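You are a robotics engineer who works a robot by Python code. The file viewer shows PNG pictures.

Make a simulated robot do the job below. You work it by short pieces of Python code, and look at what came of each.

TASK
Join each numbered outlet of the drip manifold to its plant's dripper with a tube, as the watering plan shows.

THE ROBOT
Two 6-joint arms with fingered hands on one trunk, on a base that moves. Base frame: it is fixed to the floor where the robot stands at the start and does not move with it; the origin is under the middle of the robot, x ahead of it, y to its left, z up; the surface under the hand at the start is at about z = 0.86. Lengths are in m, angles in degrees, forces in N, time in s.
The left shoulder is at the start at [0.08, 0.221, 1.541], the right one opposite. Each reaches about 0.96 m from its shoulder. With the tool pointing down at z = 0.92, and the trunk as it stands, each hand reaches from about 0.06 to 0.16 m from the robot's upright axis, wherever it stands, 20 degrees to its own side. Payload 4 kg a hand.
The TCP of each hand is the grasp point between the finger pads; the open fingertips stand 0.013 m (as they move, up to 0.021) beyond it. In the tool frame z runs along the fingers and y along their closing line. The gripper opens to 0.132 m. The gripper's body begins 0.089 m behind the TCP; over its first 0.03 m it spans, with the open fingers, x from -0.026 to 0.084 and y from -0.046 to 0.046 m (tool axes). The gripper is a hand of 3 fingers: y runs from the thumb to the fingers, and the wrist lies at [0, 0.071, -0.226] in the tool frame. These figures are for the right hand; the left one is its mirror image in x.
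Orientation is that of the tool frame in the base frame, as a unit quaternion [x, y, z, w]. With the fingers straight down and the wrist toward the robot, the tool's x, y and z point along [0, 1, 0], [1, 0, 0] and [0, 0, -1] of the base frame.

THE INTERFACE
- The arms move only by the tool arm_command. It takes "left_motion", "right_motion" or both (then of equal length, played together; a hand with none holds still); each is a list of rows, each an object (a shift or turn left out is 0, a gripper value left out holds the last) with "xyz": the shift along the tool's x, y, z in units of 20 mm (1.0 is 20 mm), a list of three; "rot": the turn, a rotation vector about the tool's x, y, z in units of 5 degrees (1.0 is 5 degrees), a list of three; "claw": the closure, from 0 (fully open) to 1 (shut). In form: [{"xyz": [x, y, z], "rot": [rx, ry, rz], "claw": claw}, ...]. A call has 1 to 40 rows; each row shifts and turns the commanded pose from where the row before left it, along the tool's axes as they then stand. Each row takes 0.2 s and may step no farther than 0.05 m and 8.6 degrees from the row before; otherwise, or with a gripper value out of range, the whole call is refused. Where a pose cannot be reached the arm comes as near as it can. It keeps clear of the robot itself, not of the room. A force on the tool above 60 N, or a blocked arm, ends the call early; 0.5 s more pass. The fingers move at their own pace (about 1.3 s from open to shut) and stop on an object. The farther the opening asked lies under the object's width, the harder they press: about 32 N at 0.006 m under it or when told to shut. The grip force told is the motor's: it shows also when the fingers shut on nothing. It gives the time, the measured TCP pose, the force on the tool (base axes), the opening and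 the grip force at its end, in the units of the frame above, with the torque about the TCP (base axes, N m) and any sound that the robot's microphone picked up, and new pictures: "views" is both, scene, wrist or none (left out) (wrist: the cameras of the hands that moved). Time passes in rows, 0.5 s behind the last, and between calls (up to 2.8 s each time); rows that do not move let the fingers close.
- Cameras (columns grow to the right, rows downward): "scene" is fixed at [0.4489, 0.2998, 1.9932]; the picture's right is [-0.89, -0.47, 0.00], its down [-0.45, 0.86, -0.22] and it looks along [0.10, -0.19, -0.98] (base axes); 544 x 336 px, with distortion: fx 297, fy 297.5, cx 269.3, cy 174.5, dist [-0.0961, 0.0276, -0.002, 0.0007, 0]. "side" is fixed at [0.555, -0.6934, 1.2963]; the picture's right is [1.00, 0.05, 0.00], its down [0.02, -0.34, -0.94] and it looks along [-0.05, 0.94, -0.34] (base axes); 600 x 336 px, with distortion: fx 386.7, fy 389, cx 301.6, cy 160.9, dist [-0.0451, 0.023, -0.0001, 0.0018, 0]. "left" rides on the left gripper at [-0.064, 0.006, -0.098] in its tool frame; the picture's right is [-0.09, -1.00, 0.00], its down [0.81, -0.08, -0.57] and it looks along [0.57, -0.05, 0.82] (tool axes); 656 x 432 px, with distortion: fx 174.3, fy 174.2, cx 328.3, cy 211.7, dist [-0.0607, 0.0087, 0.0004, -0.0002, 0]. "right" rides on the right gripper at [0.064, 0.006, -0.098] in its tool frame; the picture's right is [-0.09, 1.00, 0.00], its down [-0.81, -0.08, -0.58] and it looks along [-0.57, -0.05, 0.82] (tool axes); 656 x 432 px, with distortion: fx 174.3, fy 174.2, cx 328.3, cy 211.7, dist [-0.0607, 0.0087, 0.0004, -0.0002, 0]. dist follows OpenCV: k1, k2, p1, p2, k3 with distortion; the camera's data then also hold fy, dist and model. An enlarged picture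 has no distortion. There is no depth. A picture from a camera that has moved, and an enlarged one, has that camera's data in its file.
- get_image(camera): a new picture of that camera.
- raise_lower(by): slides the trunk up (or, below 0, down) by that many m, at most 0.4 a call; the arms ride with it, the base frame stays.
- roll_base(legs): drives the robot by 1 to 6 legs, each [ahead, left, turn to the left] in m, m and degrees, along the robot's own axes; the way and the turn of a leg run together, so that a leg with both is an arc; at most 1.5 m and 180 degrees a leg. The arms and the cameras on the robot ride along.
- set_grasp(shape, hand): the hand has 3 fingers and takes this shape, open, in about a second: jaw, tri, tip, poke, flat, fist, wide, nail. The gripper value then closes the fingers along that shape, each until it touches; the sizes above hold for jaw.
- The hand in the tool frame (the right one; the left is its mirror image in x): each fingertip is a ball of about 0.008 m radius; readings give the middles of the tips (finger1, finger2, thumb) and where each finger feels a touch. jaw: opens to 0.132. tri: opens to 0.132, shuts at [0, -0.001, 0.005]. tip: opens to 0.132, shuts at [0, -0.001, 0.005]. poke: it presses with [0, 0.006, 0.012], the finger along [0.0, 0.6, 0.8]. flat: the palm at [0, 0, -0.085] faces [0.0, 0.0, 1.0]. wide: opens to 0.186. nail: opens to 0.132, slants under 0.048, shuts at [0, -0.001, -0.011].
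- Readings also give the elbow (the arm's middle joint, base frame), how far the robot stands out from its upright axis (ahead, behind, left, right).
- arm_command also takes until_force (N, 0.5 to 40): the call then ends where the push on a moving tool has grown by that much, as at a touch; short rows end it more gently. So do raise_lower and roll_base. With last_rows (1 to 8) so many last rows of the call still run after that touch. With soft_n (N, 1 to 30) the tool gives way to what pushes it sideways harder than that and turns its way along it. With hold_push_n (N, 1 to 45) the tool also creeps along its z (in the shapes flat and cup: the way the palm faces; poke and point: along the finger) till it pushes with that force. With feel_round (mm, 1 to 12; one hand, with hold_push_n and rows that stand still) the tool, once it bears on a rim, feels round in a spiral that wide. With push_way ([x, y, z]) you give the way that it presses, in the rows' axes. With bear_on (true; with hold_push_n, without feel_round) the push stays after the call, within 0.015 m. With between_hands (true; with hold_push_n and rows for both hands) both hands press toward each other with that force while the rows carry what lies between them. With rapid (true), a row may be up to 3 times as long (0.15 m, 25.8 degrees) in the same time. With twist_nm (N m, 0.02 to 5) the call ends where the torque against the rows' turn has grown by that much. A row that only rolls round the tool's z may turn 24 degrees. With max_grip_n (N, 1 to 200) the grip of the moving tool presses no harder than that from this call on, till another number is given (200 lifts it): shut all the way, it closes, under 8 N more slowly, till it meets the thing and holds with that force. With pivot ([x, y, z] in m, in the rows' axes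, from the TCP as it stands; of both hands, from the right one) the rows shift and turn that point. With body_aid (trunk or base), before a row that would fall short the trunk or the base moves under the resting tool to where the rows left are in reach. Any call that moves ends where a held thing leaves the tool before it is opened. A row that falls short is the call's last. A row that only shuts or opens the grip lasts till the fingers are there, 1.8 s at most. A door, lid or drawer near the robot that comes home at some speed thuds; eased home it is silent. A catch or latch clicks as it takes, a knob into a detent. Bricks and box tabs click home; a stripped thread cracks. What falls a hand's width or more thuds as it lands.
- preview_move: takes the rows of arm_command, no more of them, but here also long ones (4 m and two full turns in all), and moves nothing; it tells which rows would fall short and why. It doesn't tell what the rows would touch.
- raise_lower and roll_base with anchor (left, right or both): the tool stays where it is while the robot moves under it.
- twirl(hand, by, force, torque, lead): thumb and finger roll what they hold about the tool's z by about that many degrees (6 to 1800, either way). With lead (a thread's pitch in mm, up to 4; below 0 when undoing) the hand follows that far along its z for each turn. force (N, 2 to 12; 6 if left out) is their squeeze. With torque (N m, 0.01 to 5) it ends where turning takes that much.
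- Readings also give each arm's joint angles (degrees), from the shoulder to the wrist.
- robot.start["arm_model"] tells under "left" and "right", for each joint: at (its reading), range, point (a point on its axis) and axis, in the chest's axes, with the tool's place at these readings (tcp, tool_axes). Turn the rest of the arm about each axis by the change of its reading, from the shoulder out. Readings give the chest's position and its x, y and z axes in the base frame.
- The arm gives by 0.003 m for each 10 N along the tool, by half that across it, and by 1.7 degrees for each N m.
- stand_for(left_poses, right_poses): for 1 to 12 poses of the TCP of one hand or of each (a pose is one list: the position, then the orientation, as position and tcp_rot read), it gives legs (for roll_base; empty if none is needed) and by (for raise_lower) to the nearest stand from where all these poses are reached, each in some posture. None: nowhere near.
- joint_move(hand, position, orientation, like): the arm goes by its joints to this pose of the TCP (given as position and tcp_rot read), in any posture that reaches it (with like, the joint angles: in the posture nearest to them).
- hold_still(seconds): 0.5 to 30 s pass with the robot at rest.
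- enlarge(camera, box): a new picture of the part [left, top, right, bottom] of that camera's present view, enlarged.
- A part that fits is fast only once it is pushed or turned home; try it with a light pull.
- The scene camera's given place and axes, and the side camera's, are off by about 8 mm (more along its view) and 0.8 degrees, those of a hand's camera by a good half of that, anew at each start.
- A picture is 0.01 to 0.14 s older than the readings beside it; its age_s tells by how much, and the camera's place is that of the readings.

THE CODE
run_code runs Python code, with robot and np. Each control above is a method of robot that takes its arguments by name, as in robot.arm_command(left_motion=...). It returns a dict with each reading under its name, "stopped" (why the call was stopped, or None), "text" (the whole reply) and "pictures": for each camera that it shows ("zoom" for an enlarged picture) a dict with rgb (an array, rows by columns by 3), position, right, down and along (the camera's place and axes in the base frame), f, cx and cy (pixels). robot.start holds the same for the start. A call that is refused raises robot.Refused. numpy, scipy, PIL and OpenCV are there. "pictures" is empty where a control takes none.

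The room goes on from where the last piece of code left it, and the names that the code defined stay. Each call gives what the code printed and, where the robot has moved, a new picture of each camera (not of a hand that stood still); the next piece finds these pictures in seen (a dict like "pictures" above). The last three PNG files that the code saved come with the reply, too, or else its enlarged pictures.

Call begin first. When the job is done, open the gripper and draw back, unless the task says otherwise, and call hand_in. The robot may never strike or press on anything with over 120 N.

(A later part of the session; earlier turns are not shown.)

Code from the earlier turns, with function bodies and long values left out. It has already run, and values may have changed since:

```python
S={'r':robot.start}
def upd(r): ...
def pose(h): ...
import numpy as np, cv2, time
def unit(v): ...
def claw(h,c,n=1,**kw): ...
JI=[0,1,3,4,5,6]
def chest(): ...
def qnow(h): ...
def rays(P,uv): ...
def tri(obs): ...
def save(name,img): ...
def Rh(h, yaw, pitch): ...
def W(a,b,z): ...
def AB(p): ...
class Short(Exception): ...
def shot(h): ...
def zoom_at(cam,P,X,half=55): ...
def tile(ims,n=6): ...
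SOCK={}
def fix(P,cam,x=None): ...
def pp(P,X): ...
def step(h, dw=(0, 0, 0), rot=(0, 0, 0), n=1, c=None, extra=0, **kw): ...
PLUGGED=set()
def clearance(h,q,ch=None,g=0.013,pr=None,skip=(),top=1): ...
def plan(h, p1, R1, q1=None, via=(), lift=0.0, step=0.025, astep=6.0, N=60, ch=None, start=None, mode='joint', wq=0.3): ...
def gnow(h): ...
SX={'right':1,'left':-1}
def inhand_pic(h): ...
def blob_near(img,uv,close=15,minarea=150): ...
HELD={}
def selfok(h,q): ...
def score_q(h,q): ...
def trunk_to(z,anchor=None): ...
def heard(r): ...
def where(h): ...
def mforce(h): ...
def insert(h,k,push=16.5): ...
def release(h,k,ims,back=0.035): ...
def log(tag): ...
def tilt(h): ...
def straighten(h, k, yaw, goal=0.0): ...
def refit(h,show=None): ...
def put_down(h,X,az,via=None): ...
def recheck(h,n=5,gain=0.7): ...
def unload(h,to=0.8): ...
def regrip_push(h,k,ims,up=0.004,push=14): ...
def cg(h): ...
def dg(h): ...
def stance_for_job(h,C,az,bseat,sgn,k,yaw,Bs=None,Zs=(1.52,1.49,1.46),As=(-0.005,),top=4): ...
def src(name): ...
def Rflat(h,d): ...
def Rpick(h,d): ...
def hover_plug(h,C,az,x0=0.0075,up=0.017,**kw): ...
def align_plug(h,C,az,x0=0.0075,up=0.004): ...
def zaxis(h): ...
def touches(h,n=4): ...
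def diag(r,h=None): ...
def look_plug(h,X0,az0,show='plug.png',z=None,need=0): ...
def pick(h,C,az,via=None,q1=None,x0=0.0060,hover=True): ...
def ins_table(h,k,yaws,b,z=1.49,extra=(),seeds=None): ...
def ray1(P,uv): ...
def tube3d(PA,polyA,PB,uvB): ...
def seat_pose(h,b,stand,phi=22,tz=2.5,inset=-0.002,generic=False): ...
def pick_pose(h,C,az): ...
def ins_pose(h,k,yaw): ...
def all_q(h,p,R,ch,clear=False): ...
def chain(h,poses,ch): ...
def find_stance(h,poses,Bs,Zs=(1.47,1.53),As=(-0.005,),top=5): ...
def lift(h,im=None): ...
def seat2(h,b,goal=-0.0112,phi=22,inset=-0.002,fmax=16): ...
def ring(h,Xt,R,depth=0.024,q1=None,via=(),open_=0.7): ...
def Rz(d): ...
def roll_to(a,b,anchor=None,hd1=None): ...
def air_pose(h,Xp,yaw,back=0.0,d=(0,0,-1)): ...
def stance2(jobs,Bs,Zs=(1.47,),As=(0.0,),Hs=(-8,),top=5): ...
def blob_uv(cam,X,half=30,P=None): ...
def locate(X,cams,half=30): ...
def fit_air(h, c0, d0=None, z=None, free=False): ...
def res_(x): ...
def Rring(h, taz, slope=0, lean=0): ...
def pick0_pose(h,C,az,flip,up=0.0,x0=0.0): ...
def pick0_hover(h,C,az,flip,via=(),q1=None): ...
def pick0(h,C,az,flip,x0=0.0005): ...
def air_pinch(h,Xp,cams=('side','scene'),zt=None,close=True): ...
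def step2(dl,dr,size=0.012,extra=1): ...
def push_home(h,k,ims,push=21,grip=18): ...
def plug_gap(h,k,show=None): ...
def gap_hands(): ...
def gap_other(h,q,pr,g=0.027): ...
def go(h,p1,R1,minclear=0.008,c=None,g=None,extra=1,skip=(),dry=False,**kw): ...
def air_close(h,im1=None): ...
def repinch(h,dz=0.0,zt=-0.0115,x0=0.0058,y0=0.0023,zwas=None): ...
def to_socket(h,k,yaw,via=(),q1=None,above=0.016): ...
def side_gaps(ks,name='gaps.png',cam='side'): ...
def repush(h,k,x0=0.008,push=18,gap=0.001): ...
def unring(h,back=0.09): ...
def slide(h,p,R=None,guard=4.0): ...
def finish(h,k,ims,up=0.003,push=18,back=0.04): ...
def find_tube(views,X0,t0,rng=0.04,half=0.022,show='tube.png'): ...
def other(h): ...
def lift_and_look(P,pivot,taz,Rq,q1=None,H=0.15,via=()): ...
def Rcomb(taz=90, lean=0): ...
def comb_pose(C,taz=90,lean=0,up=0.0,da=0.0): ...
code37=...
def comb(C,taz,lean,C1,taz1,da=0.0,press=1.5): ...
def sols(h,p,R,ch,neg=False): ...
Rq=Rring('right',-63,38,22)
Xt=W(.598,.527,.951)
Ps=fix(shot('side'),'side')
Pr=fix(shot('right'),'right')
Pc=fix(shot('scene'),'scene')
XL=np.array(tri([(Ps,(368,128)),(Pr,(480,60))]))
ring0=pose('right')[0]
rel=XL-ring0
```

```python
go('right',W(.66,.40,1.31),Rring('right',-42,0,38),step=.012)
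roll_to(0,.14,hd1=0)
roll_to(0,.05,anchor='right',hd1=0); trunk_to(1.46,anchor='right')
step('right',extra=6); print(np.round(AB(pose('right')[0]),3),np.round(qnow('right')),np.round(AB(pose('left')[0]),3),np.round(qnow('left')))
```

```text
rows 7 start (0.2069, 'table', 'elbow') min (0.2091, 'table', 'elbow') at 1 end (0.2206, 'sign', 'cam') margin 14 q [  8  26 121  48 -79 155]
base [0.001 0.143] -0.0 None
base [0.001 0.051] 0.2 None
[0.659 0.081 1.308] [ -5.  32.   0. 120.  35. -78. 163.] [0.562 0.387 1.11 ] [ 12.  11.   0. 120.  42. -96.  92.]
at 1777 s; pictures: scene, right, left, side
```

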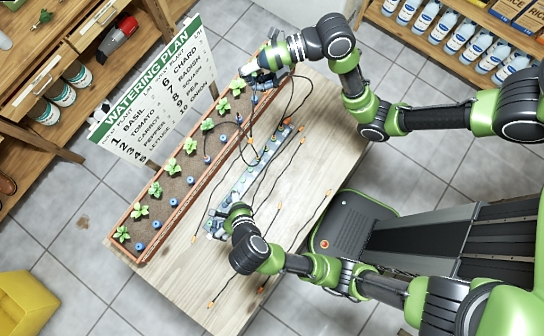

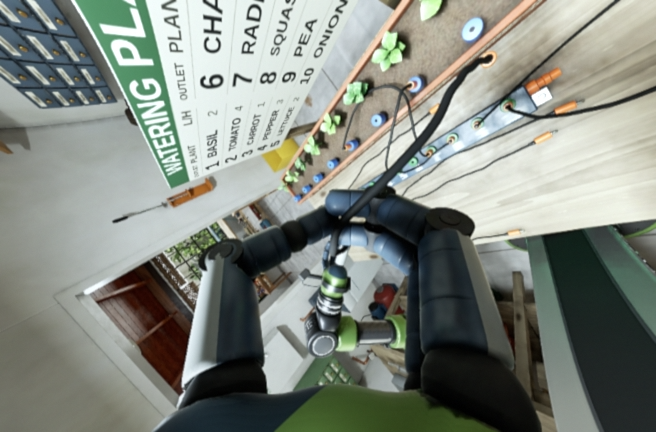

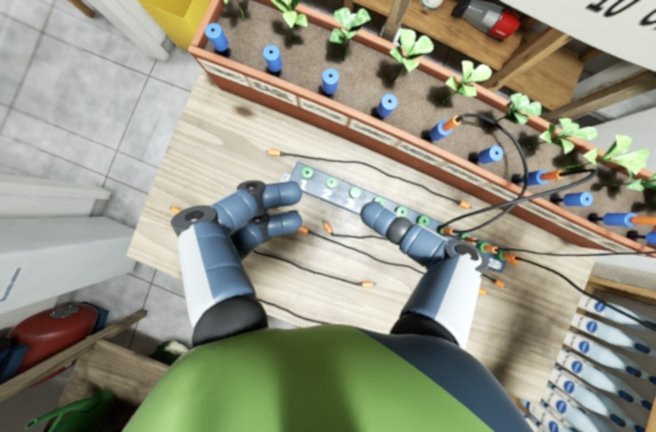

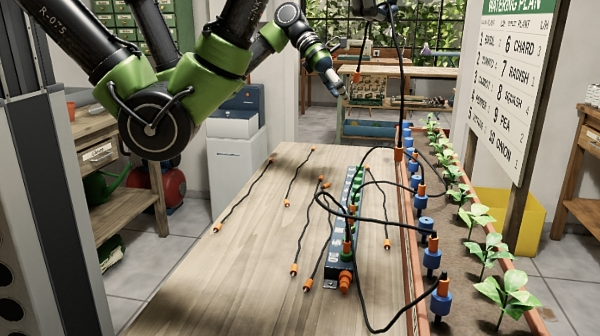

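```python
Ps=fix(shot('side'),'side'); Pr=fix(shot('right'),'right')
X=np.array(tri([(Ps,(398,154)),(Pr,(487,60))])); X=locate(X,['side','right'],half=16)
p,R=air_pose('left',X,-20,back=.06); sol=all_q('left',p,R,chest()); print([(round(s),np.round(q[JI]).astype(int).tolist()) for s,q in sol])
q1=[q for s,q in sol if q[5]<0][0]
def show_path(h,p,R,every=2,**kw):
    path,Q=plan(h,p,R,**kw)
    for (pp_,RR),q in list(zip(path,Q))[::every]: print(np.round(AB(pp_),3),'cam',np.round(AB(pp_+RR@[0.068*SX[h],0.006,-0.102]),3),np.round(q[JI]).astype(int),clearance(h,q,None,gnow(h),(pp_,RR)),gap_other(h,q,(pp_,RR),gnow(h)))
show_path('left',p,R,q1=q1,via=[W(.56,.22,1.07),W(.57,.03,1.09)])
```

```text
located [ 0.6847 -0.0162  1.0992] miss mm [1.1 1.1]
[(23, [-32, 6, 93, 74, -29, 18]), (10, [-32, 6, 93, -106, 29, -162])]
[0.562 0.387 1.11 ] cam [0.557 0.391 1.232] [ 12  11 120  42 -96  92] (0.1925, 'table', 'fore') (0.277, 'tip', 'palm')
[0.561 0.344 1.1  ] cam [0.543 0.35  1.221] [ 10   5 122  46 -90  84] (0.1903, 'pd5', 'tip') (0.261, 'dj', 'mj')
[0.561 0.301 1.089] cam [0.53  0.31  1.208] [  7   0 122  50 -83  75] (0.181, 'o3', 'dj') (0.243, 'dj', 'mj')
[0.56  0.258 1.079] cam [0.517 0.272 1.193] [  3  -4 121  54 -76  66] (0.1652, 'po7', 'dj') (0.223, 'dj', 'cam')
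[0.56  0.215 1.071] cam [0.506 0.234 1.179] [ -2  -7 119  58 -69  57] (0.1429, 'po7', 'tip') (0.206, 'dj', 'cam')
[0.563 0.171 1.075] cam [0.498 0.195 1.177] [ -8  -8 117  61 -62  50] (0.1356, 'po7', 'tip') (0.185, 'dj', 'cam')
[0.565 0.127 1.08 ] cam [0.492 0.155 1.174] [-14  -9 115  64 -54  43] (0.1261, 'po7', 'tip') (0.153, 'fore', 'palm')
[0.567 0.084 1.084] cam [0.486 0.114 1.171] [-21  -8 111  66 -46  37] (0.1236, 'po7', 'dj') (0.117, 'fore', 'palm')
[0.569 0.04  1.089] cam [0.482 0.072 1.169] [-28  -6 108  68 -38  31] (0.1265, 'po8', 'dj') (0.082, 'fore', 'palm')
[0.599 0.013 1.097] cam [0.506 0.044 1.17 ] [-31  -1 101  71 -33  24] (0.1309, 'po8', 'dj') (0.072, 'fore', 'palm')
[ 0.637 -0.008  1.105] cam [0.538 0.019 1.173] [-32   5  93  74 -29  18] (0.1102, 'pd7', 'dj') (0.078, 'fore', 'palm')
at 1777 s; pictures: loc.png
```

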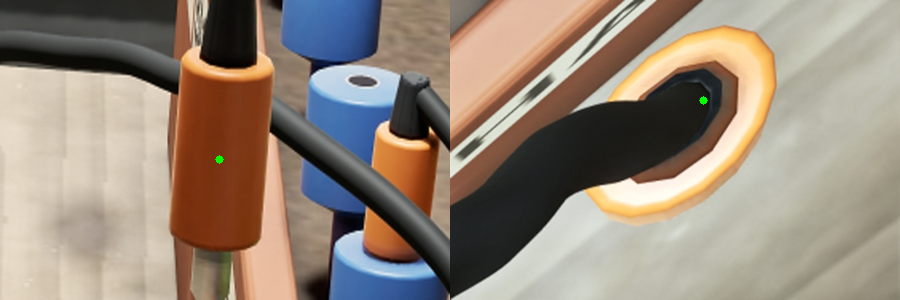

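```python
go('left',p,R,q1=q1,via=[W(.56,.22,1.08),W(.57,.03,1.09)])
step('left',extra=3)
X=locate(X,['side','left'],half=18)
go('left',*air_pose('left',X,-20,back=.045))
c,d=air_pinch('left',X,cams=('side',))
```

```text
rows 20 start (0.1925, 'table', 'fore') min (0.1102, 'pd7', 'dj') at 20 end (0.1102, 'pd7', 'dj') margin 22 q [-32   5  93  74 -29  18]
  located [ 0.6845 -0.015   1.0997] miss mm [1.5 1.5]
rows 1 start (0.1103, 'pd7', 'dj') min (0.0993, 'pd7', 'dj') at 1 end (0.0993, 'pd7', 'dj') margin 56 q [-32   8  91  75 -29  17]
  located [ 0.6842 -0.0151  1.0996] miss mm [0.8 0.8]
  air: c [ 5.   2.9 32.4] tilt y,z [0.  0.6] [29, 39, 21] rms 0.44
  air: c [ 5.1  2.9 32.7] tilt y,z [0.1 0.5] [29, 39, 21] rms 0.42
  air: c [  6.6   3.9 -11.5] tilt y,z [ 0.  -0.9] [28, 35, 21] rms 0.67
  air: c [  5.4   3.9 -12.7] tilt y,z [0.1 0.9] [29, 36, 21] rms 0.57
  size says dz [ 0.3 -1.2]
  air: c [  6.1   2.2 -11.5] tilt y,z [0. 0.] [28, 30, 21] rms 0.63
  light [[-10.8, 5.2, -12.2], [10.6, 5.6, -10.9], [0.9, -5.8, -11.1]]
  touches [[-10.9, 4.8, -12.0], [11.0, 7.0, -11.1], [1.0, -5.0, -12.1]] axis z -12.2 gap 0.0059
  air: c [  5.3   0.6 -12.2] tilt y,z [-4.6  6.6] [27, 11, 21] rms 0.58
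  air: c [  5.8   0.6 -11.6] tilt y,z [-4.7  5.9] [27, 11, 21] rms 0.64
at 1794 s; pictures: scene, left, side, loc.png, air.png
```

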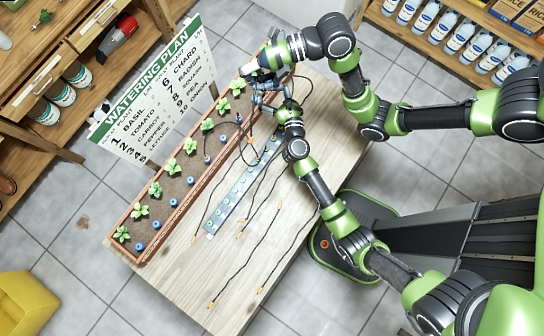

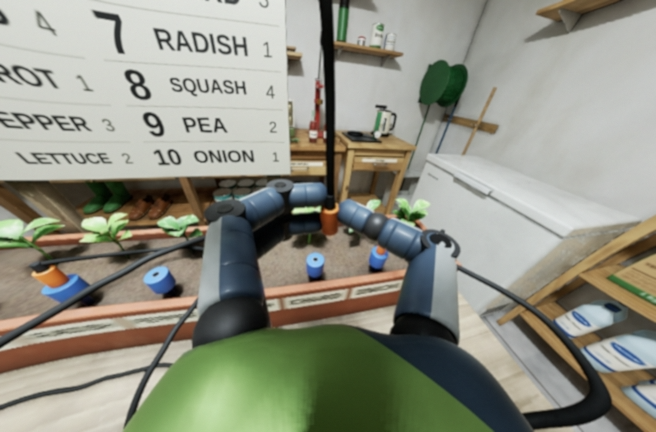

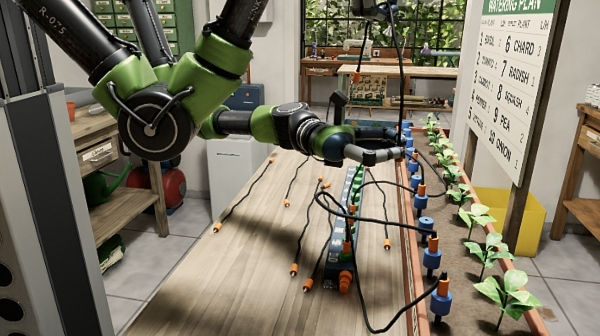

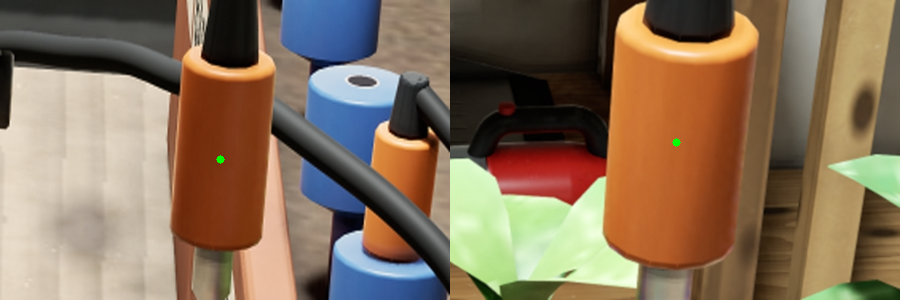

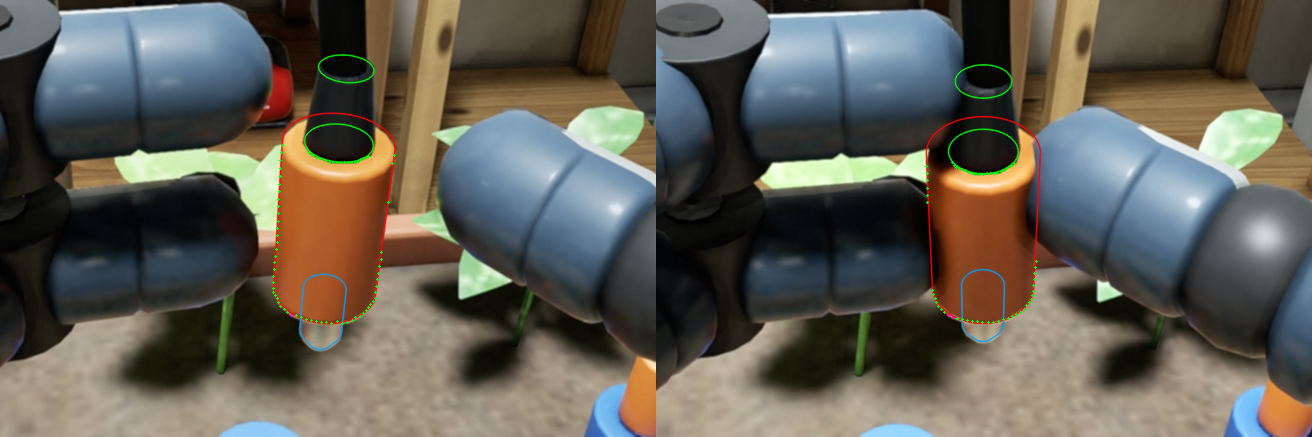

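```python
step2(W(0.045,0,-0.05),W(0.04,0,-0.075))
to_socket('left','d8',-18)
ims=insert('left','d8')
```

```text
rows 3 start (0.0319, 'pd7', 'mj') min (0.022, 'd8', 'tip') at 3 end (0.022, 'd8', 'tip') margin 57 q [-29  25  59  85 -28   2]
  air: c [  5.8   0.6 -11.6] tilt y,z [-5.1  6.5] [27, 14, 21] rms 0.52
  hole-tip (a,b,z) mm [  3.26  -0.71 -16.94] hole-known [ 0.5  -0.19] rad 3.97 rms 0.02 ok lean [ 0.2 -0.4]
  hole-tip (a,b,z) mm [12.27 -1.18 -6.54] hole-known [13.09 -1.53] rad 5.15 rms 0.25 BAD lean [0.4 0.2]
  hole-tip (a,b,z) mm [13.79 -2.25 -5.39] hole-known [16.72 -2.67] rad 7.51 rms 0.07 BAD lean [0.3 0.1]
  first touch: depth 2.4 mm [-1.4, -0.3, 1.6] [-0.04, 0.03, -0.01] []
at 1808 s; pictures: scene, right, left, side, ins.png
```

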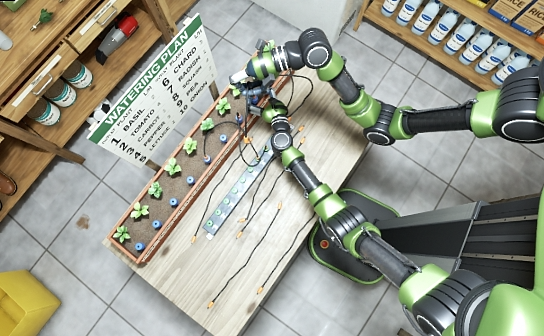

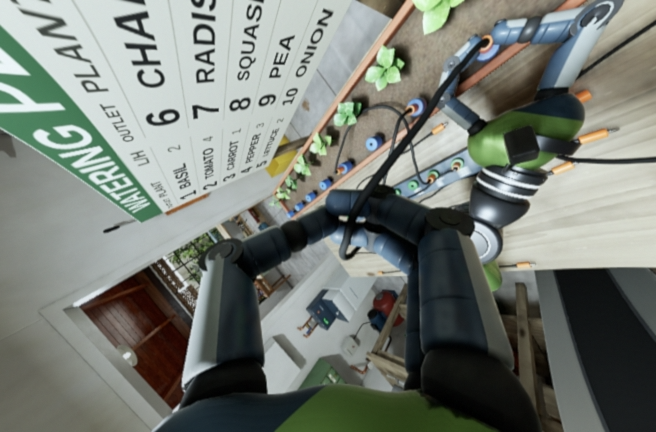

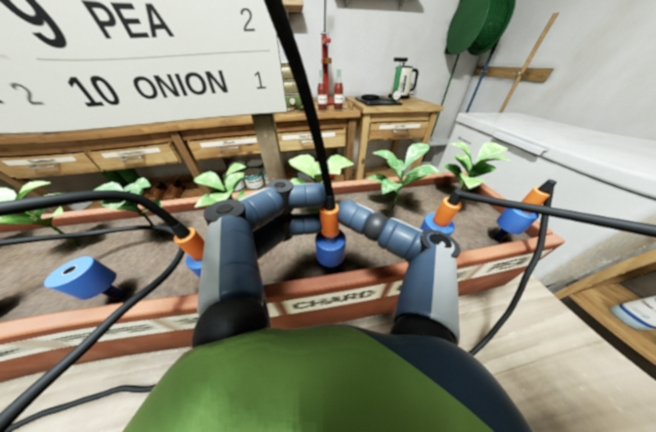

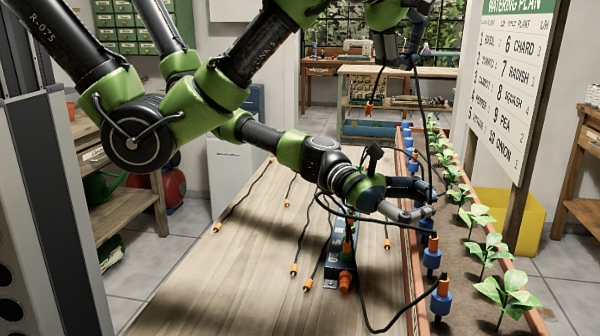

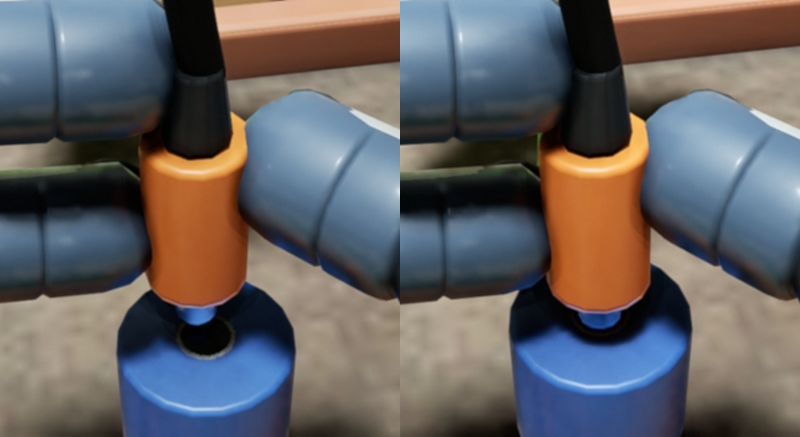

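```python
step('left',[-0.0003,0,0],extra=1)
ok=push_home('left','d8',ims); print(ok)
if ok: finish('left','d8',ims)
```

```text
pushed: depth 10.2 mm [-4.6, 0.5, 4.6] [0.03, 0.08, 0.01] ['heard: snap'] stopped in row 21 (left hand): the force on the tool changed by as muc
True
  pull [-2.16 -1.08 -3.21] []
  second push [] stopped in row 18 (left hand): the force on the tool changed
  left at [ 2.48 -1.13  2.51]
  back None [-0.1, -0.7, -0.1] []
at 1836 s; pictures: scene, left, side, ins.png
```

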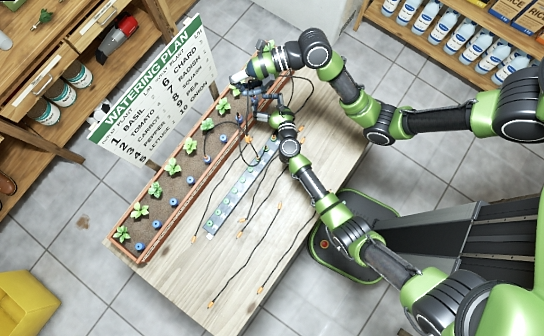

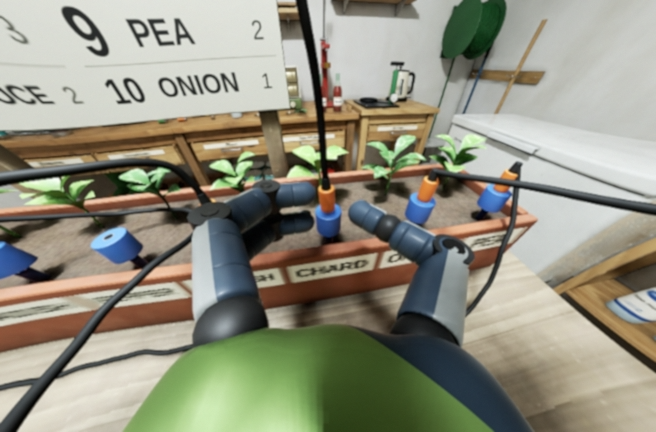

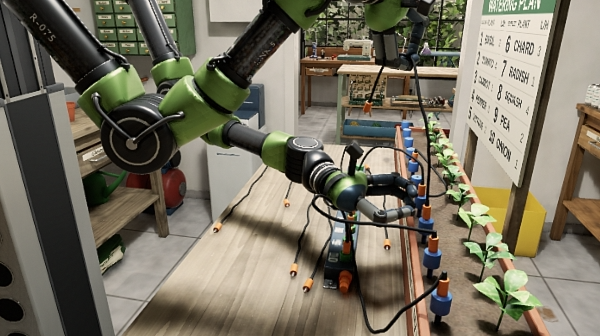

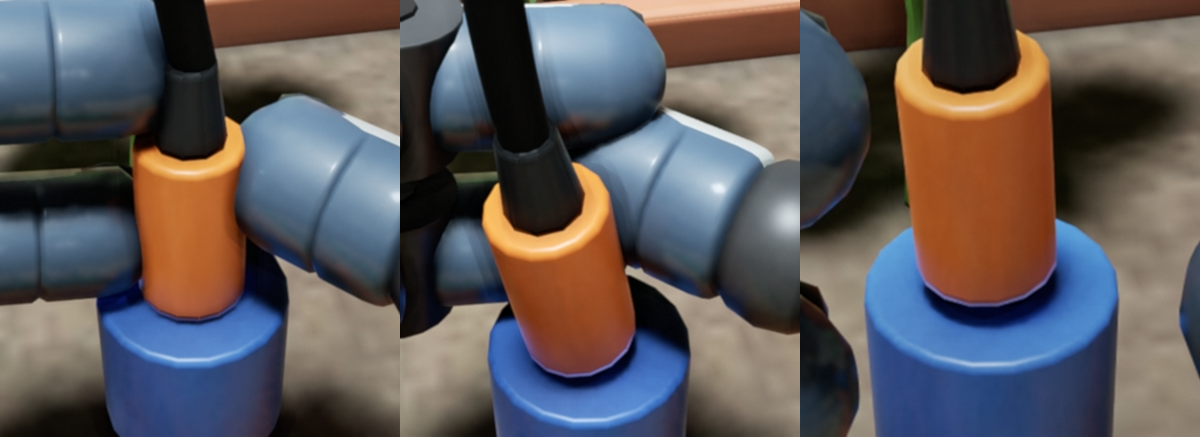

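```python
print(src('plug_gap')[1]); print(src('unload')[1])
repush('left','d8')
```

```text
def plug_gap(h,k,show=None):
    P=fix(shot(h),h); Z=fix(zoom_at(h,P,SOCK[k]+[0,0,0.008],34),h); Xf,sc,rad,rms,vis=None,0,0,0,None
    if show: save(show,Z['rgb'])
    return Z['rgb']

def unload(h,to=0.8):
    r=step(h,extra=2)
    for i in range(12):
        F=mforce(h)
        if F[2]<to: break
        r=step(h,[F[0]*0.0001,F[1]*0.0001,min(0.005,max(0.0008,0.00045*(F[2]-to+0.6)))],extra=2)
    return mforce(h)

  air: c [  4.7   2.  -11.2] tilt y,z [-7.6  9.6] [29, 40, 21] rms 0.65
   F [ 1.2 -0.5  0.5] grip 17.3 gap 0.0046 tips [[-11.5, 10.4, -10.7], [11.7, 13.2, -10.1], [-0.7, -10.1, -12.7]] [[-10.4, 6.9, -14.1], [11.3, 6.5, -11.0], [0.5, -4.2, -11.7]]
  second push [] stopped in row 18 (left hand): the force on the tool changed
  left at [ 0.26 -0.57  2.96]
at 1853 s; pictures: scene, side, ins.png
```

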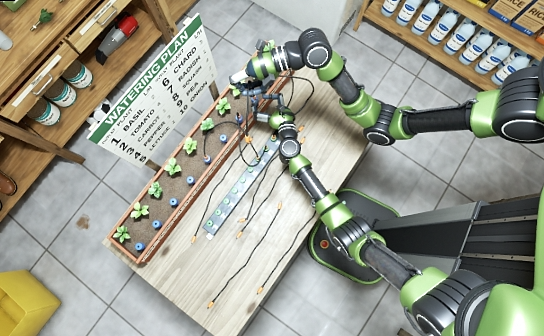

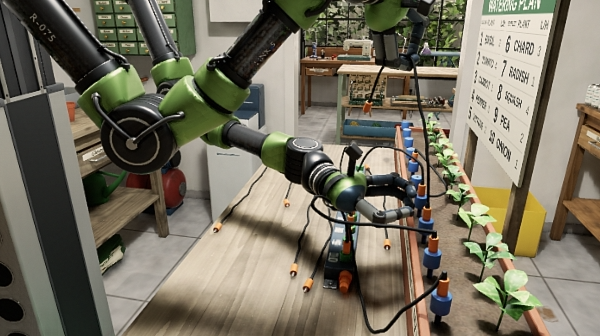

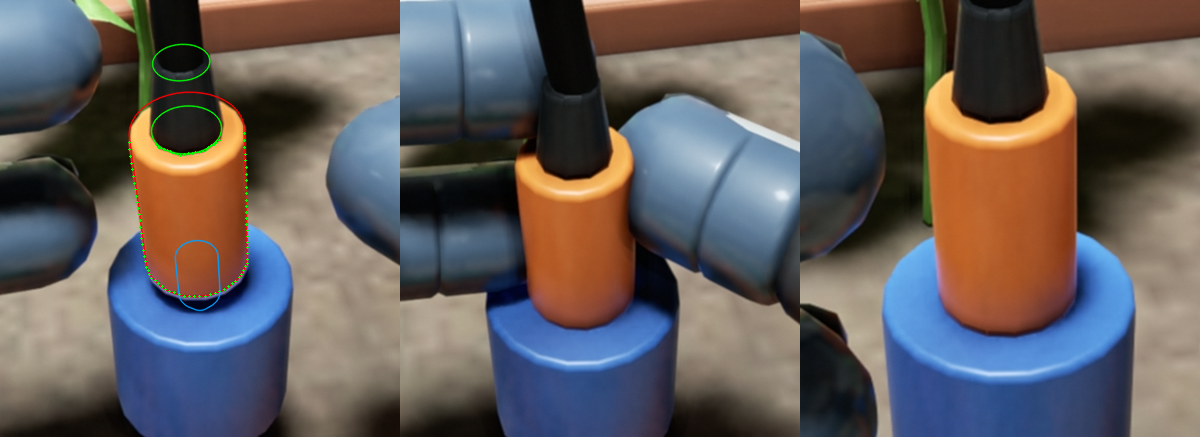

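```python
code37+='''
def finish(h,k,ims,up=0.003,push=16,back=0.04):
    r=step(h,extra=2); c=HELD[h][0]
    for i in range(12):
        F=mforce(h); fz=F[2]
        if fz<-1.8: break
        r=step(h,[F[0]*0.00012,F[1]*0.00012,min(0.004,max(0.001,0.0004*(fz+2.0)))],extra=2)
    F=mforce(h); print('  pull',F,heard(r))
    if F[2]>-1.5: raise Short('did not hold a pull')
    step(h,[0,0,-0.001]); PLUGGED.add(k); HELD.pop(h,None)
    claw(h,0.84,n=2); step(h,[F[0]*0.0002,F[1]*0.0002,up-0.001],extra=2)
    pc,Rc=where(h); c0=Rc.T@(SOCK[k]+[0,0,0.0115]-pc); dz=np.clip(c0[2]+0.0109,-0.003,0.003); print('  plug in tool',np.round(c0*1000,1))
    step(h,Rc[:,2]*dz*0.7,extra=1)
    upd(robot.arm_command(**{h+'_motion':[{'claw':1.0}]*7},max_grip_n=5)); r=upd(robot.arm_command(**{h+'_motion':[{'claw':1.0}]*3},max_grip_n=16)); t=touches(h,2); print('  regrip',None if t is None else t.tolist())
    r=step(h,[0,0,-0.018],n=18,until_force=push); print('  second push',heard(r),(r['stopped'] or '')[:60]); ims.append(inhand_pic(h)['rgb'])
    print('  left at',unload(h,to=3.0)); claw(h,0.83,n=3); Rn=pose(h)[1]; r=step(h,-Rn[:,2]*back+[0,0,0.005],n=8,until_force=4); print('  back',r['stopped'] and r['stopped'][:50],r[h+'_force'],heard(r))
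    save('ins.png',tile([i[:,130:530] for i in ims[-2:]+[plug_gap(h,k)]],3))
def show_path(h,p,R,every=2,**kw):
    path,Q=plan(h,p,R,**kw)
    for (pp_,RR),q in list(zip(path,Q))[::every]: print(np.round(AB(pp_),3),'cam',np.round(AB(pp_+RR@[0.068*SX[h],0.006,-0.102]),3),np.round(q[JI]).astype(int),clearance(h,q,None,gnow(h),(pp_,RR)),gap_other(h,q,(pp_,RR),gnow(h)))
def sols(h,p,R,ch=None,neg=False): return [(round(s),np.round(q[JI]).astype(int).tolist()) for s,q in all_q(h,p,R,chest() if ch is None else ch) if not neg or q[5]<0]
def qneg(h,p,R):
    c=[(s,q) for s,q in all_q(h,p,R,chest()) if q[5]<0]
    if not c: raise Short('no solution with j5<0')
    return max(c,key=lambda t:t[0])[1]
'''
open('lib37.py','w').write(code37); exec(code37)
R=pose('left')[1]; r=step('left',-R[:,2]*0.11+[0,0,0.03],n=12,until_force=2.5); print(r['stopped'],np.round(AB(pose('left')[0]),3),np.round(qnow('left')))
for yaw in (-10,-16):
    print('yaw',yaw)
    Xp=W(.60,.225,1.06); Rr=Rring('right',-50,0,38)
    o=stance2([('left',[air_pose('left',Xp,yaw,back=.06,d=W(0,.3,-1)),ins_pose('left','o6',yaw)]),('right',[(W(.64,.125,1.165),Rr),(W(.65,.11,1.10),Rr)])],Bs=[.15,.2,.25,.3,.35],Zs=[1.46,1.5,1.54],Hs=(0,),top=3)
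```

```text
None [0.612 0.001 1.051] [-34.   1.   0.  94.  63. -27.  25.]
yaw -10
  v 11 s 14 | a 0.000 b 0.25 z 1.50 hd 0 [[[-40, -7, 97, 36, -14, 41], [-39, 17, 40, -23, 30, 106]], [[14, 7, 118, 51, -64, 139], [16, 5, 109, 58, -59, 128]]]
  v 11 s 13 | a 0.000 b 0.25 z 1.46 hd 0 [[[-40, -7, 104, 25, -20, 52], [-39, 11, 57, -33, 21, 118]], [[14, 11, 121, 49, -68, 145], [16, 7, 113, 55, -63, 134]]]
  v 6 s 8 | a 0.000 b 0.30 z 1.46 hd 0 [[[-47, -3, 99, 6, -18, 72], [-44, 17, 49, -16, 21, 102]], [[21, 12, 119, 55, -73, 141], [23, 9, 111, 60, -68, 130]]]
yaw -16
  v 9 s 12 | a 0.000 b 0.30 z 1.46 hd 0 [[[-43, -4, 102, 31, -24, 48], [-41, 16, 50, -38, 24, 122]], [[21, 12, 119, 55, -73, 141], [23, 9, 111, 60, -68, 130]]]
  v 9 s 13 | a 0.000 b 0.25 z 1.50 hd 0 [[[-36, -8, 99, 53, -24, 24], [-35, 16, 41, 141, -34, -61]], [[14, 7, 118, 51, -64, 139], [16, 5, 109, 58, -59, 128]]]
  v 9 s 12 | a 0.000 b 0.25 z 1.46 hd 0 [[[-36, -8, 106, 43, -28, 35], [-35, 11, 57, 128, -27, -46]], [[14, 11, 121, 49, -68, 145], [16, 7, 113, 55, -63, 134]]]
at 1860 s; pictures: scene, left, side
```

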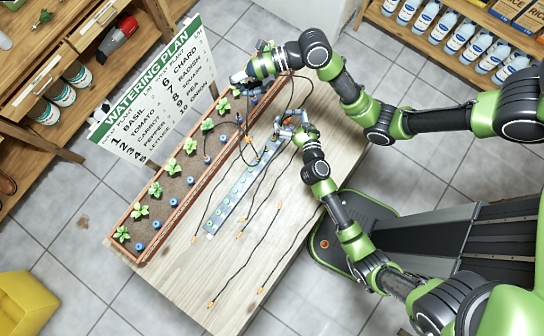

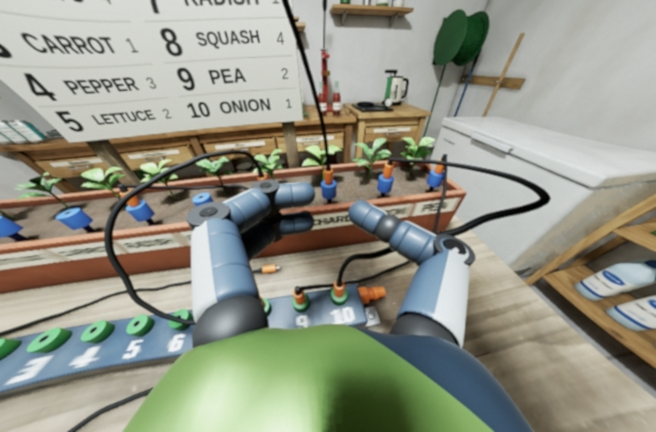

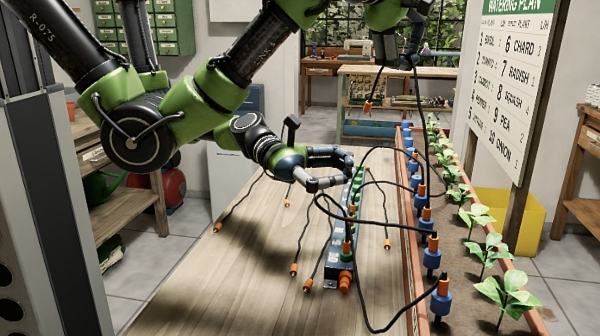

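```python
go('left',W(.55,.01,1.05),Rh('left',-16,8))
roll_to(0,.25,anchor='right',hd1=0); trunk_to(1.48,anchor='right')
claw('right',1.0,n=2,max_grip_n=1.5)
ok=slide('right',W(.655,.115,1.175),Rring('right',-55,0,35),guard=2)
step('right',extra=6); print(np.round(AB(pose('left')[0]),3),np.round(qnow('left')))
```

```text
rows 3 start (0.0903, 'po9', 'tip') min (0.0916, 'po9', 'dj') at 1 end (0.1052, 'po9', 'dj') margin 43 q [-38  -7 104  56 -22  39]
base [-0.002  0.246] 0.1 None
  slide None [0.1 0.1 0.1] [0.654 0.115 1.176] []
[0.55  0.205 1.071] [-38.  -8.   0. 104.  56. -22.  40.]
at 1876 s; pictures: scene, right, left, side
```

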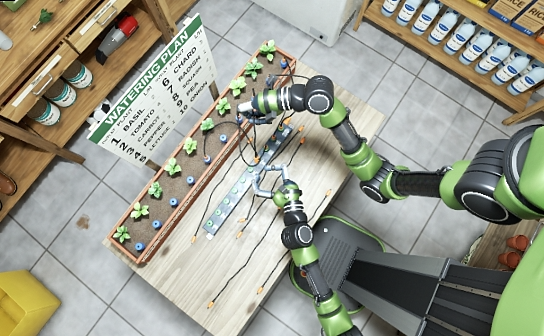

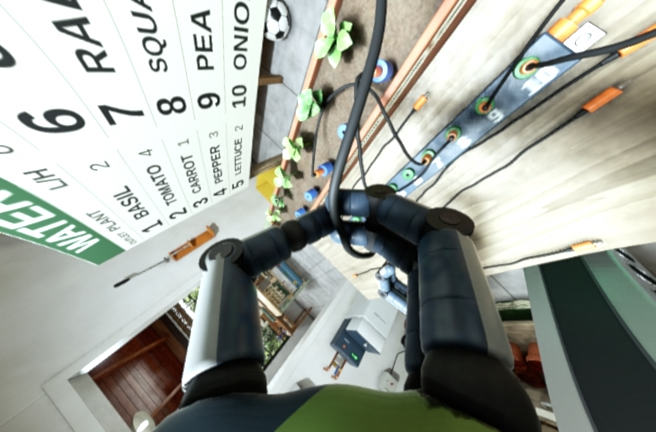

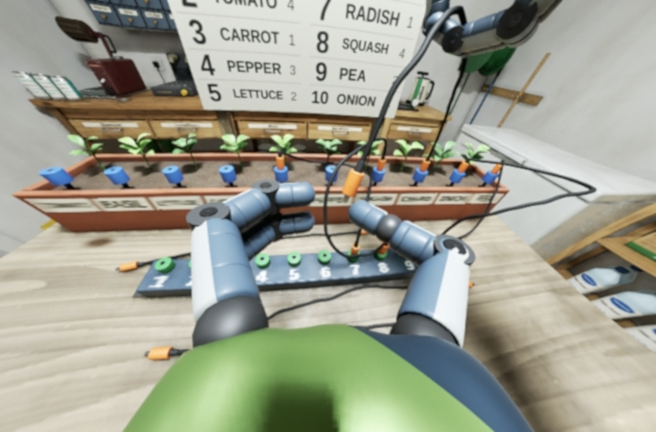

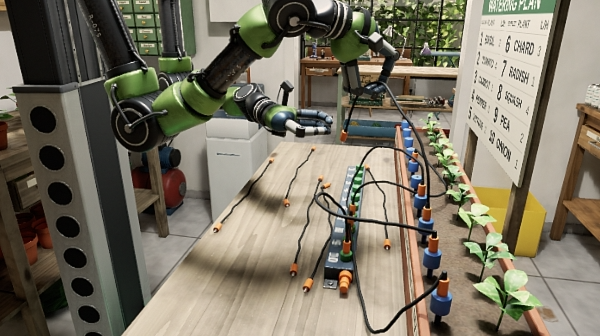

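```python
code37+='''
def blob_axis(cam,X,half):
    P=fix(shot(cam),cam); Z=fix(zoom_at(cam,P,X,half),cam); c=blob_near(Z['rgb'],pp(Z,X)[0],close=5,minarea=120)
    if c is None: raise Short('no blob '+cam)
    M=cv2.moments(c.astype(np.float32)); uv=np.array([M['m10']/M['m00'],M['m01']/M['m00']]); C=np.array([[M['mu20'],M['mu11']],[M['mu11'],M['mu02']]]); w,v=np.linalg.eigh(C); e=v[:,1]
    r=rays(Z,np.array([uv,uv+e*30])); n=unit(np.cross(r[0],r[1])); im=Z['rgb'].copy(); cv2.line(im,tuple(int(x) for x in uv-e*90),tuple(int(x) for x in uv+e*90),(0,255,0),2)
    return Z,uv,n,cv2.resize(im,(450,300))
def locate_dir(X,cams,half=20):
    o=[blob_axis(c,X,half) for c in cams]; save('loc.png',tile([x[3] for x in o],len(o)))
    Xn=np.array(tri([(x[0],x[1]) for x in o])); d=np.linalg.svd(np.array([x[2] for x in o]))[2][-1]; d=d*-np.sign(d[2])
    print('  located',np.round(AB(Xn),4),'dir',np.round(AB(d),2),'tilt %.0f'%np.degrees(np.arccos(-d[2]))); return Xn,d
'''
open('lib37.py','w').write(code37); exec(code37)
Ps=fix(shot('side'),'side'); Pl=fix(shot('left'),'left')
X=np.array(tri([(Ps,(344,136)),(Pl,(352,183))])); X,dd=locate_dir(X,['side','left'],half=22)
print(np.round(pose('left')[1].T@(X-pose('left')[0])*1000))
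```

```text
located [0.585  0.1814 1.0641] dir [-0.67  0.71 -0.22] tilt 78
[  2. -19.  39.]
at 1879 s; pictures: loc.png
```

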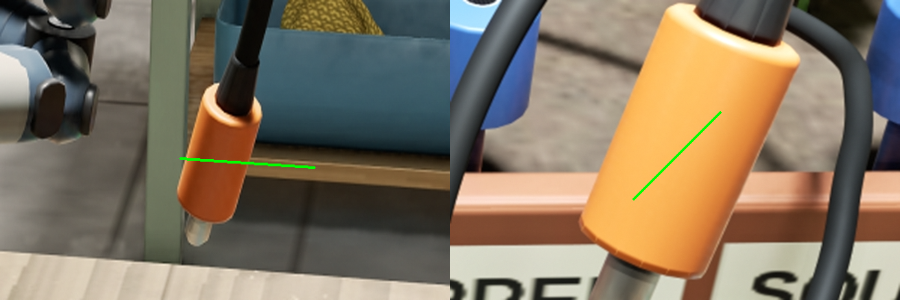

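```python
X0=np.array(tri([(Ps,(344,136)),(Pl,(352,183))]))
ZS=fix(zoom_at('side',Ps,X0,22),'side'); ZL=fix(zoom_at('left',Pl,X0,22),'left')
def sc(Z,u,v): return (u*Z['rgb'].shape[1]/450,v*Z['rgb'].shape[0]/300)
T=np.array(tri([(ZS,sc(ZS,233,101)),(ZL,sc(ZL,285,28))])); B=np.array(tri([(ZS,sc(ZS,205,208)),(ZL,sc(ZL,194,245))]))
X=(T+B)/2; dd=unit(B-T); print(np.round(AB(X),4),np.round(AB(dd),2),np.linalg.norm(B-T),np.degrees(np.arccos(-dd[2])))
for yaw in (-10,-16,-24):
    p,R=air_pose('left',X,yaw,back=.045,d=dd); print(yaw,np.round(AB(p),3),np.round(AB(R[:,2]),2),sols('left',p,R))
```

```text
[0.5802 0.1814 1.0669] [-0.22  0.25 -0.94] 0.022603189574461426 19.65827574333467
-10 [0.549 0.178 1.08 ] [ 0.97 -0.01 -0.23] [(9, [-46, -2, 106, 6, -33, 82])]
-16 [0.549 0.181 1.08 ] [ 0.96 -0.11 -0.26] [(13, [-42, -3, 108, 22, -37, 67]), (6, [-42, -3, 108, -158, 37, -113])]
-24 [0.55  0.186 1.081] [ 0.93 -0.24 -0.28] [(18, [-36, -3, 109, 40, -45, 52]), (18, [-36, -3, 109, -140, 45, -128])]
at 1881 s; pictures: 2969_zoom.png, 2970_zoom.png
```

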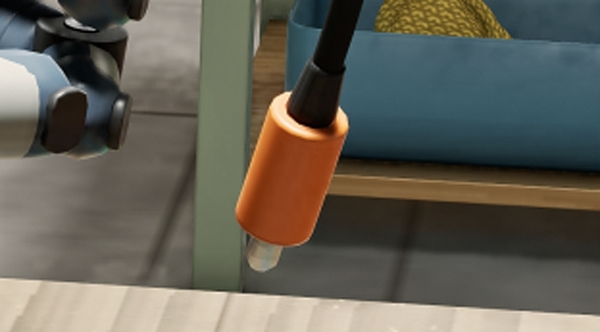

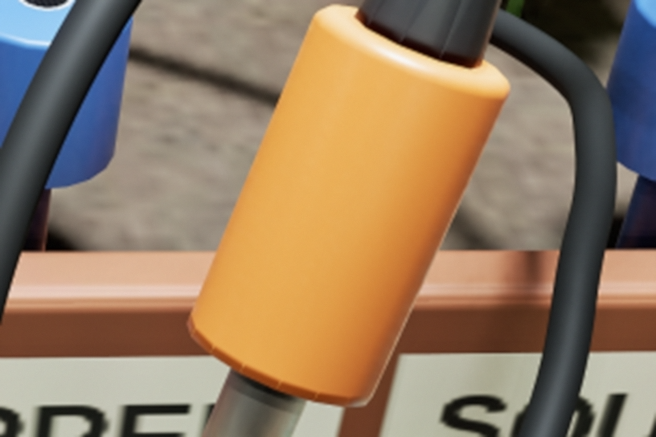

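```python
claw('left',0.7,n=2)
go('left',*air_pose('left',X,-18,back=.045,d=dd),step=.008,astep=3)
step('left',extra=3)
c,d=air_pinch('left',X,cams=None)
```

```text
rows 6 start (0.1415, 'po7', 'tip') min (0.1418, 'po7', 'tip') at 1 end (0.1434, 'po7', 'tip') margin 38 q [-41  -4 109  27 -38  63]
  air: c [ 4.5  1.6 33. ] tilt y,z [ 2.5 -2.2] [23, 35, 21] rms 0.50
  air: c [ 4.4  1.6 33. ] tilt y,z [ 2.4 -2. ] [24, 34, 21] rms 0.48
  air: c [  5.3   2.8 -11.5] tilt y,z [ 2.6 -2.5] [29, 28, 21] rms 0.49
  air: c [  5.4   2.7 -11.4] tilt y,z [ 2.6 -2.6] [29, 28, 21] rms 0.48
  size says dz [-0.   0.1]
  air: c [  5.3   2.  -11.5] tilt y,z [ 2.6 -2.2] [29, 27, 21] rms 0.41
  light [[-10.8, 3.1, -9.6], [11.3, 4.6, -10.4], [-0.1, -6.7, -12.0]]
  touches [[-10.8, 3.0, -9.8], [11.3, 4.9, -11.0], [-0.1, -6.8, -12.0]] axis z -10.6 gap 0.0041
  air: c [  6.3  -1.2 -10.6] tilt y,z [-4.  -5.7] [26, 11, 12] rms 0.56
  air: c [  5.8  -1.2 -11.2] tilt y,z [-3.7 -5. ] [27, 10, 12] rms 0.62
at 1905 s; pictures: scene, left, side, air.png
```

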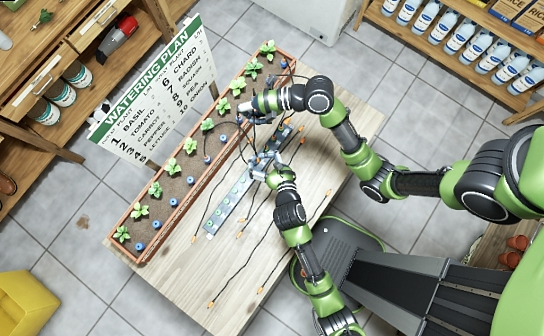

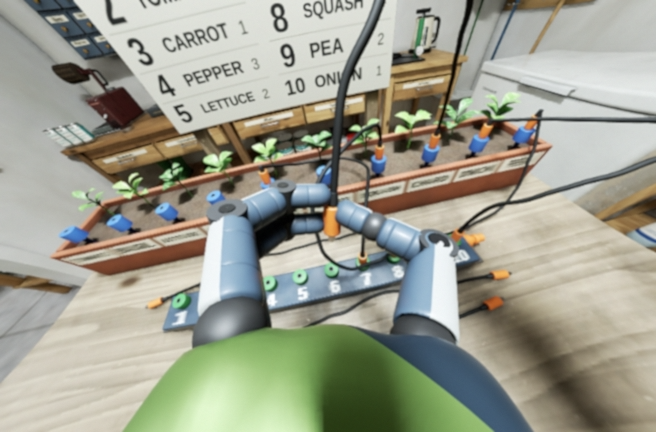

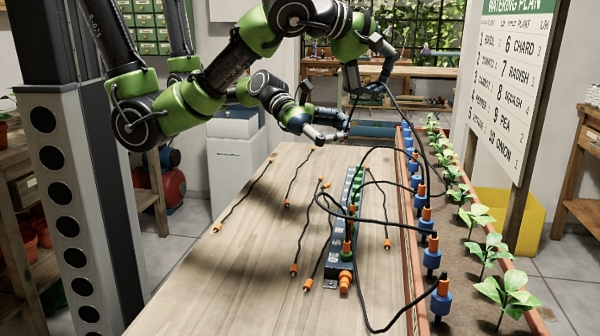

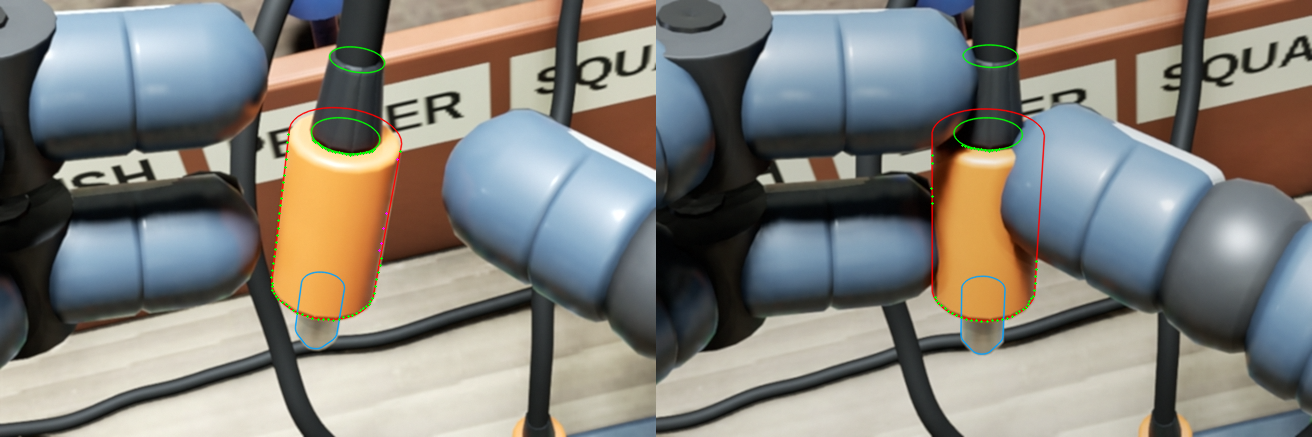

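```python
c,d=repinch('left',dz=0.0014,zt=-0.0118,y0=0.0028)
```

```text
air: c [  6.4   1.6 -10.4] tilt y,z [ 2.4 -3.6] [29, 23, 21] rms 0.53
  air: c [  5.4   1.9 -11.4] tilt y,z [ 2.5 -2.3] [29, 27, 21] rms 0.45
  air: c [  5.9   2.7 -11.8] tilt y,z [ 2.5 -3.2] [29, 26, 21] rms 0.52
  air: c [  4.9   2.7 -13.1] tilt y,z [ 2.5 -2. ] [29, 27, 21] rms 0.44
  light [[-10.8, 2.7, -10.8], [10.9, 5.0, -11.8], [0.3, -8.2, -12.2]]
  touches [[-11.0, 2.9, -11.9], [11.3, 4.7, -13.2], [0.0, -7.2, -12.9]] axis z -14.0 gap 0.004
  air: c [  5.9  -1.1 -14. ] tilt y,z [-2.9 -6.8] [26, 10, 16] rms 0.51
  air: c [  5.2  -1.  -14.7] tilt y,z [-2.6 -5.8] [29, 10, 15] rms 0.61
at 1923 s; pictures: scene, side, air.png
```

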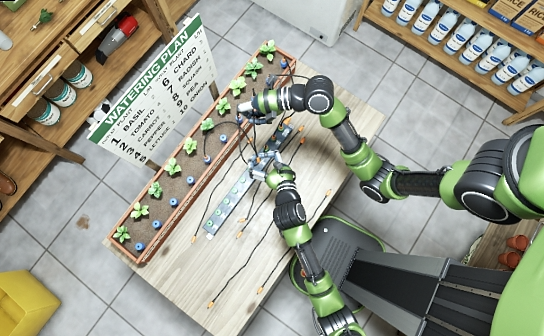

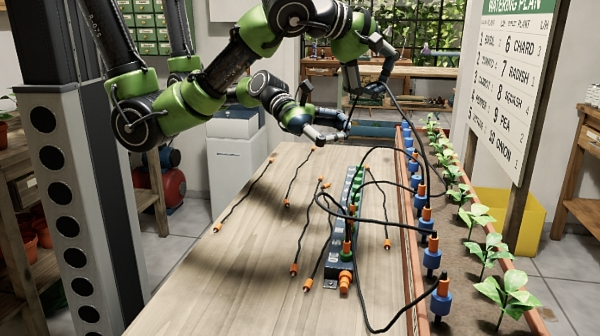

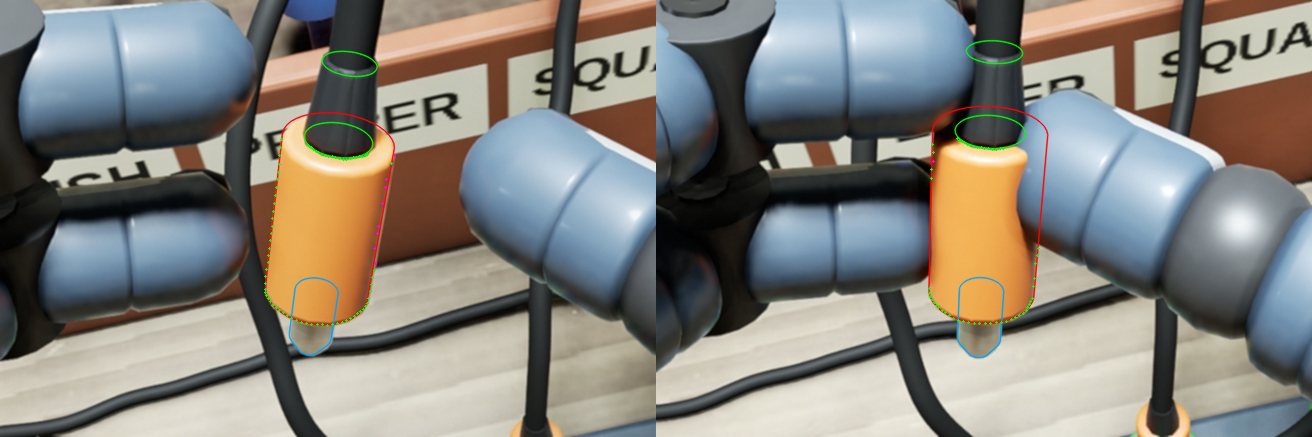

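```python
r=step('left',extra=3); diag(r,'left'); print(touches('left',6))
Ps=fix(shot('side'),'side'); Pc=fix(shot('scene'),'scene'); pc,Rc=where('left'); Xp=pc+Rc@HELD['left'][0]
save('a.png',tile([cv2.resize(zoom_at('side',Ps,Xp,18)['rgb'],(600,336)),cv2.resize(zoom_at('scene',Pc,Xp,14)['rgb'],(600,336))],2))
```

```text
F [ 0.2 -0.2 -0.3] grip 12.0 gap 0.0039 tips [[-12.3, 8.9, -11.0], [12.3, 10.1, -10.2], [-0.1, -10.3, -12.8]] [[-11.7, 2.4, -10.9], [11.4, 4.3, -13.0], [-0.3, -7.0, -12.6]]
[[-10.9   3.  -11.1]
 [ 11.    4.8 -13. ]
 [ -0.2  -7.  -12.9]]
at 1929 s; pictures: scene, side, a.png
```

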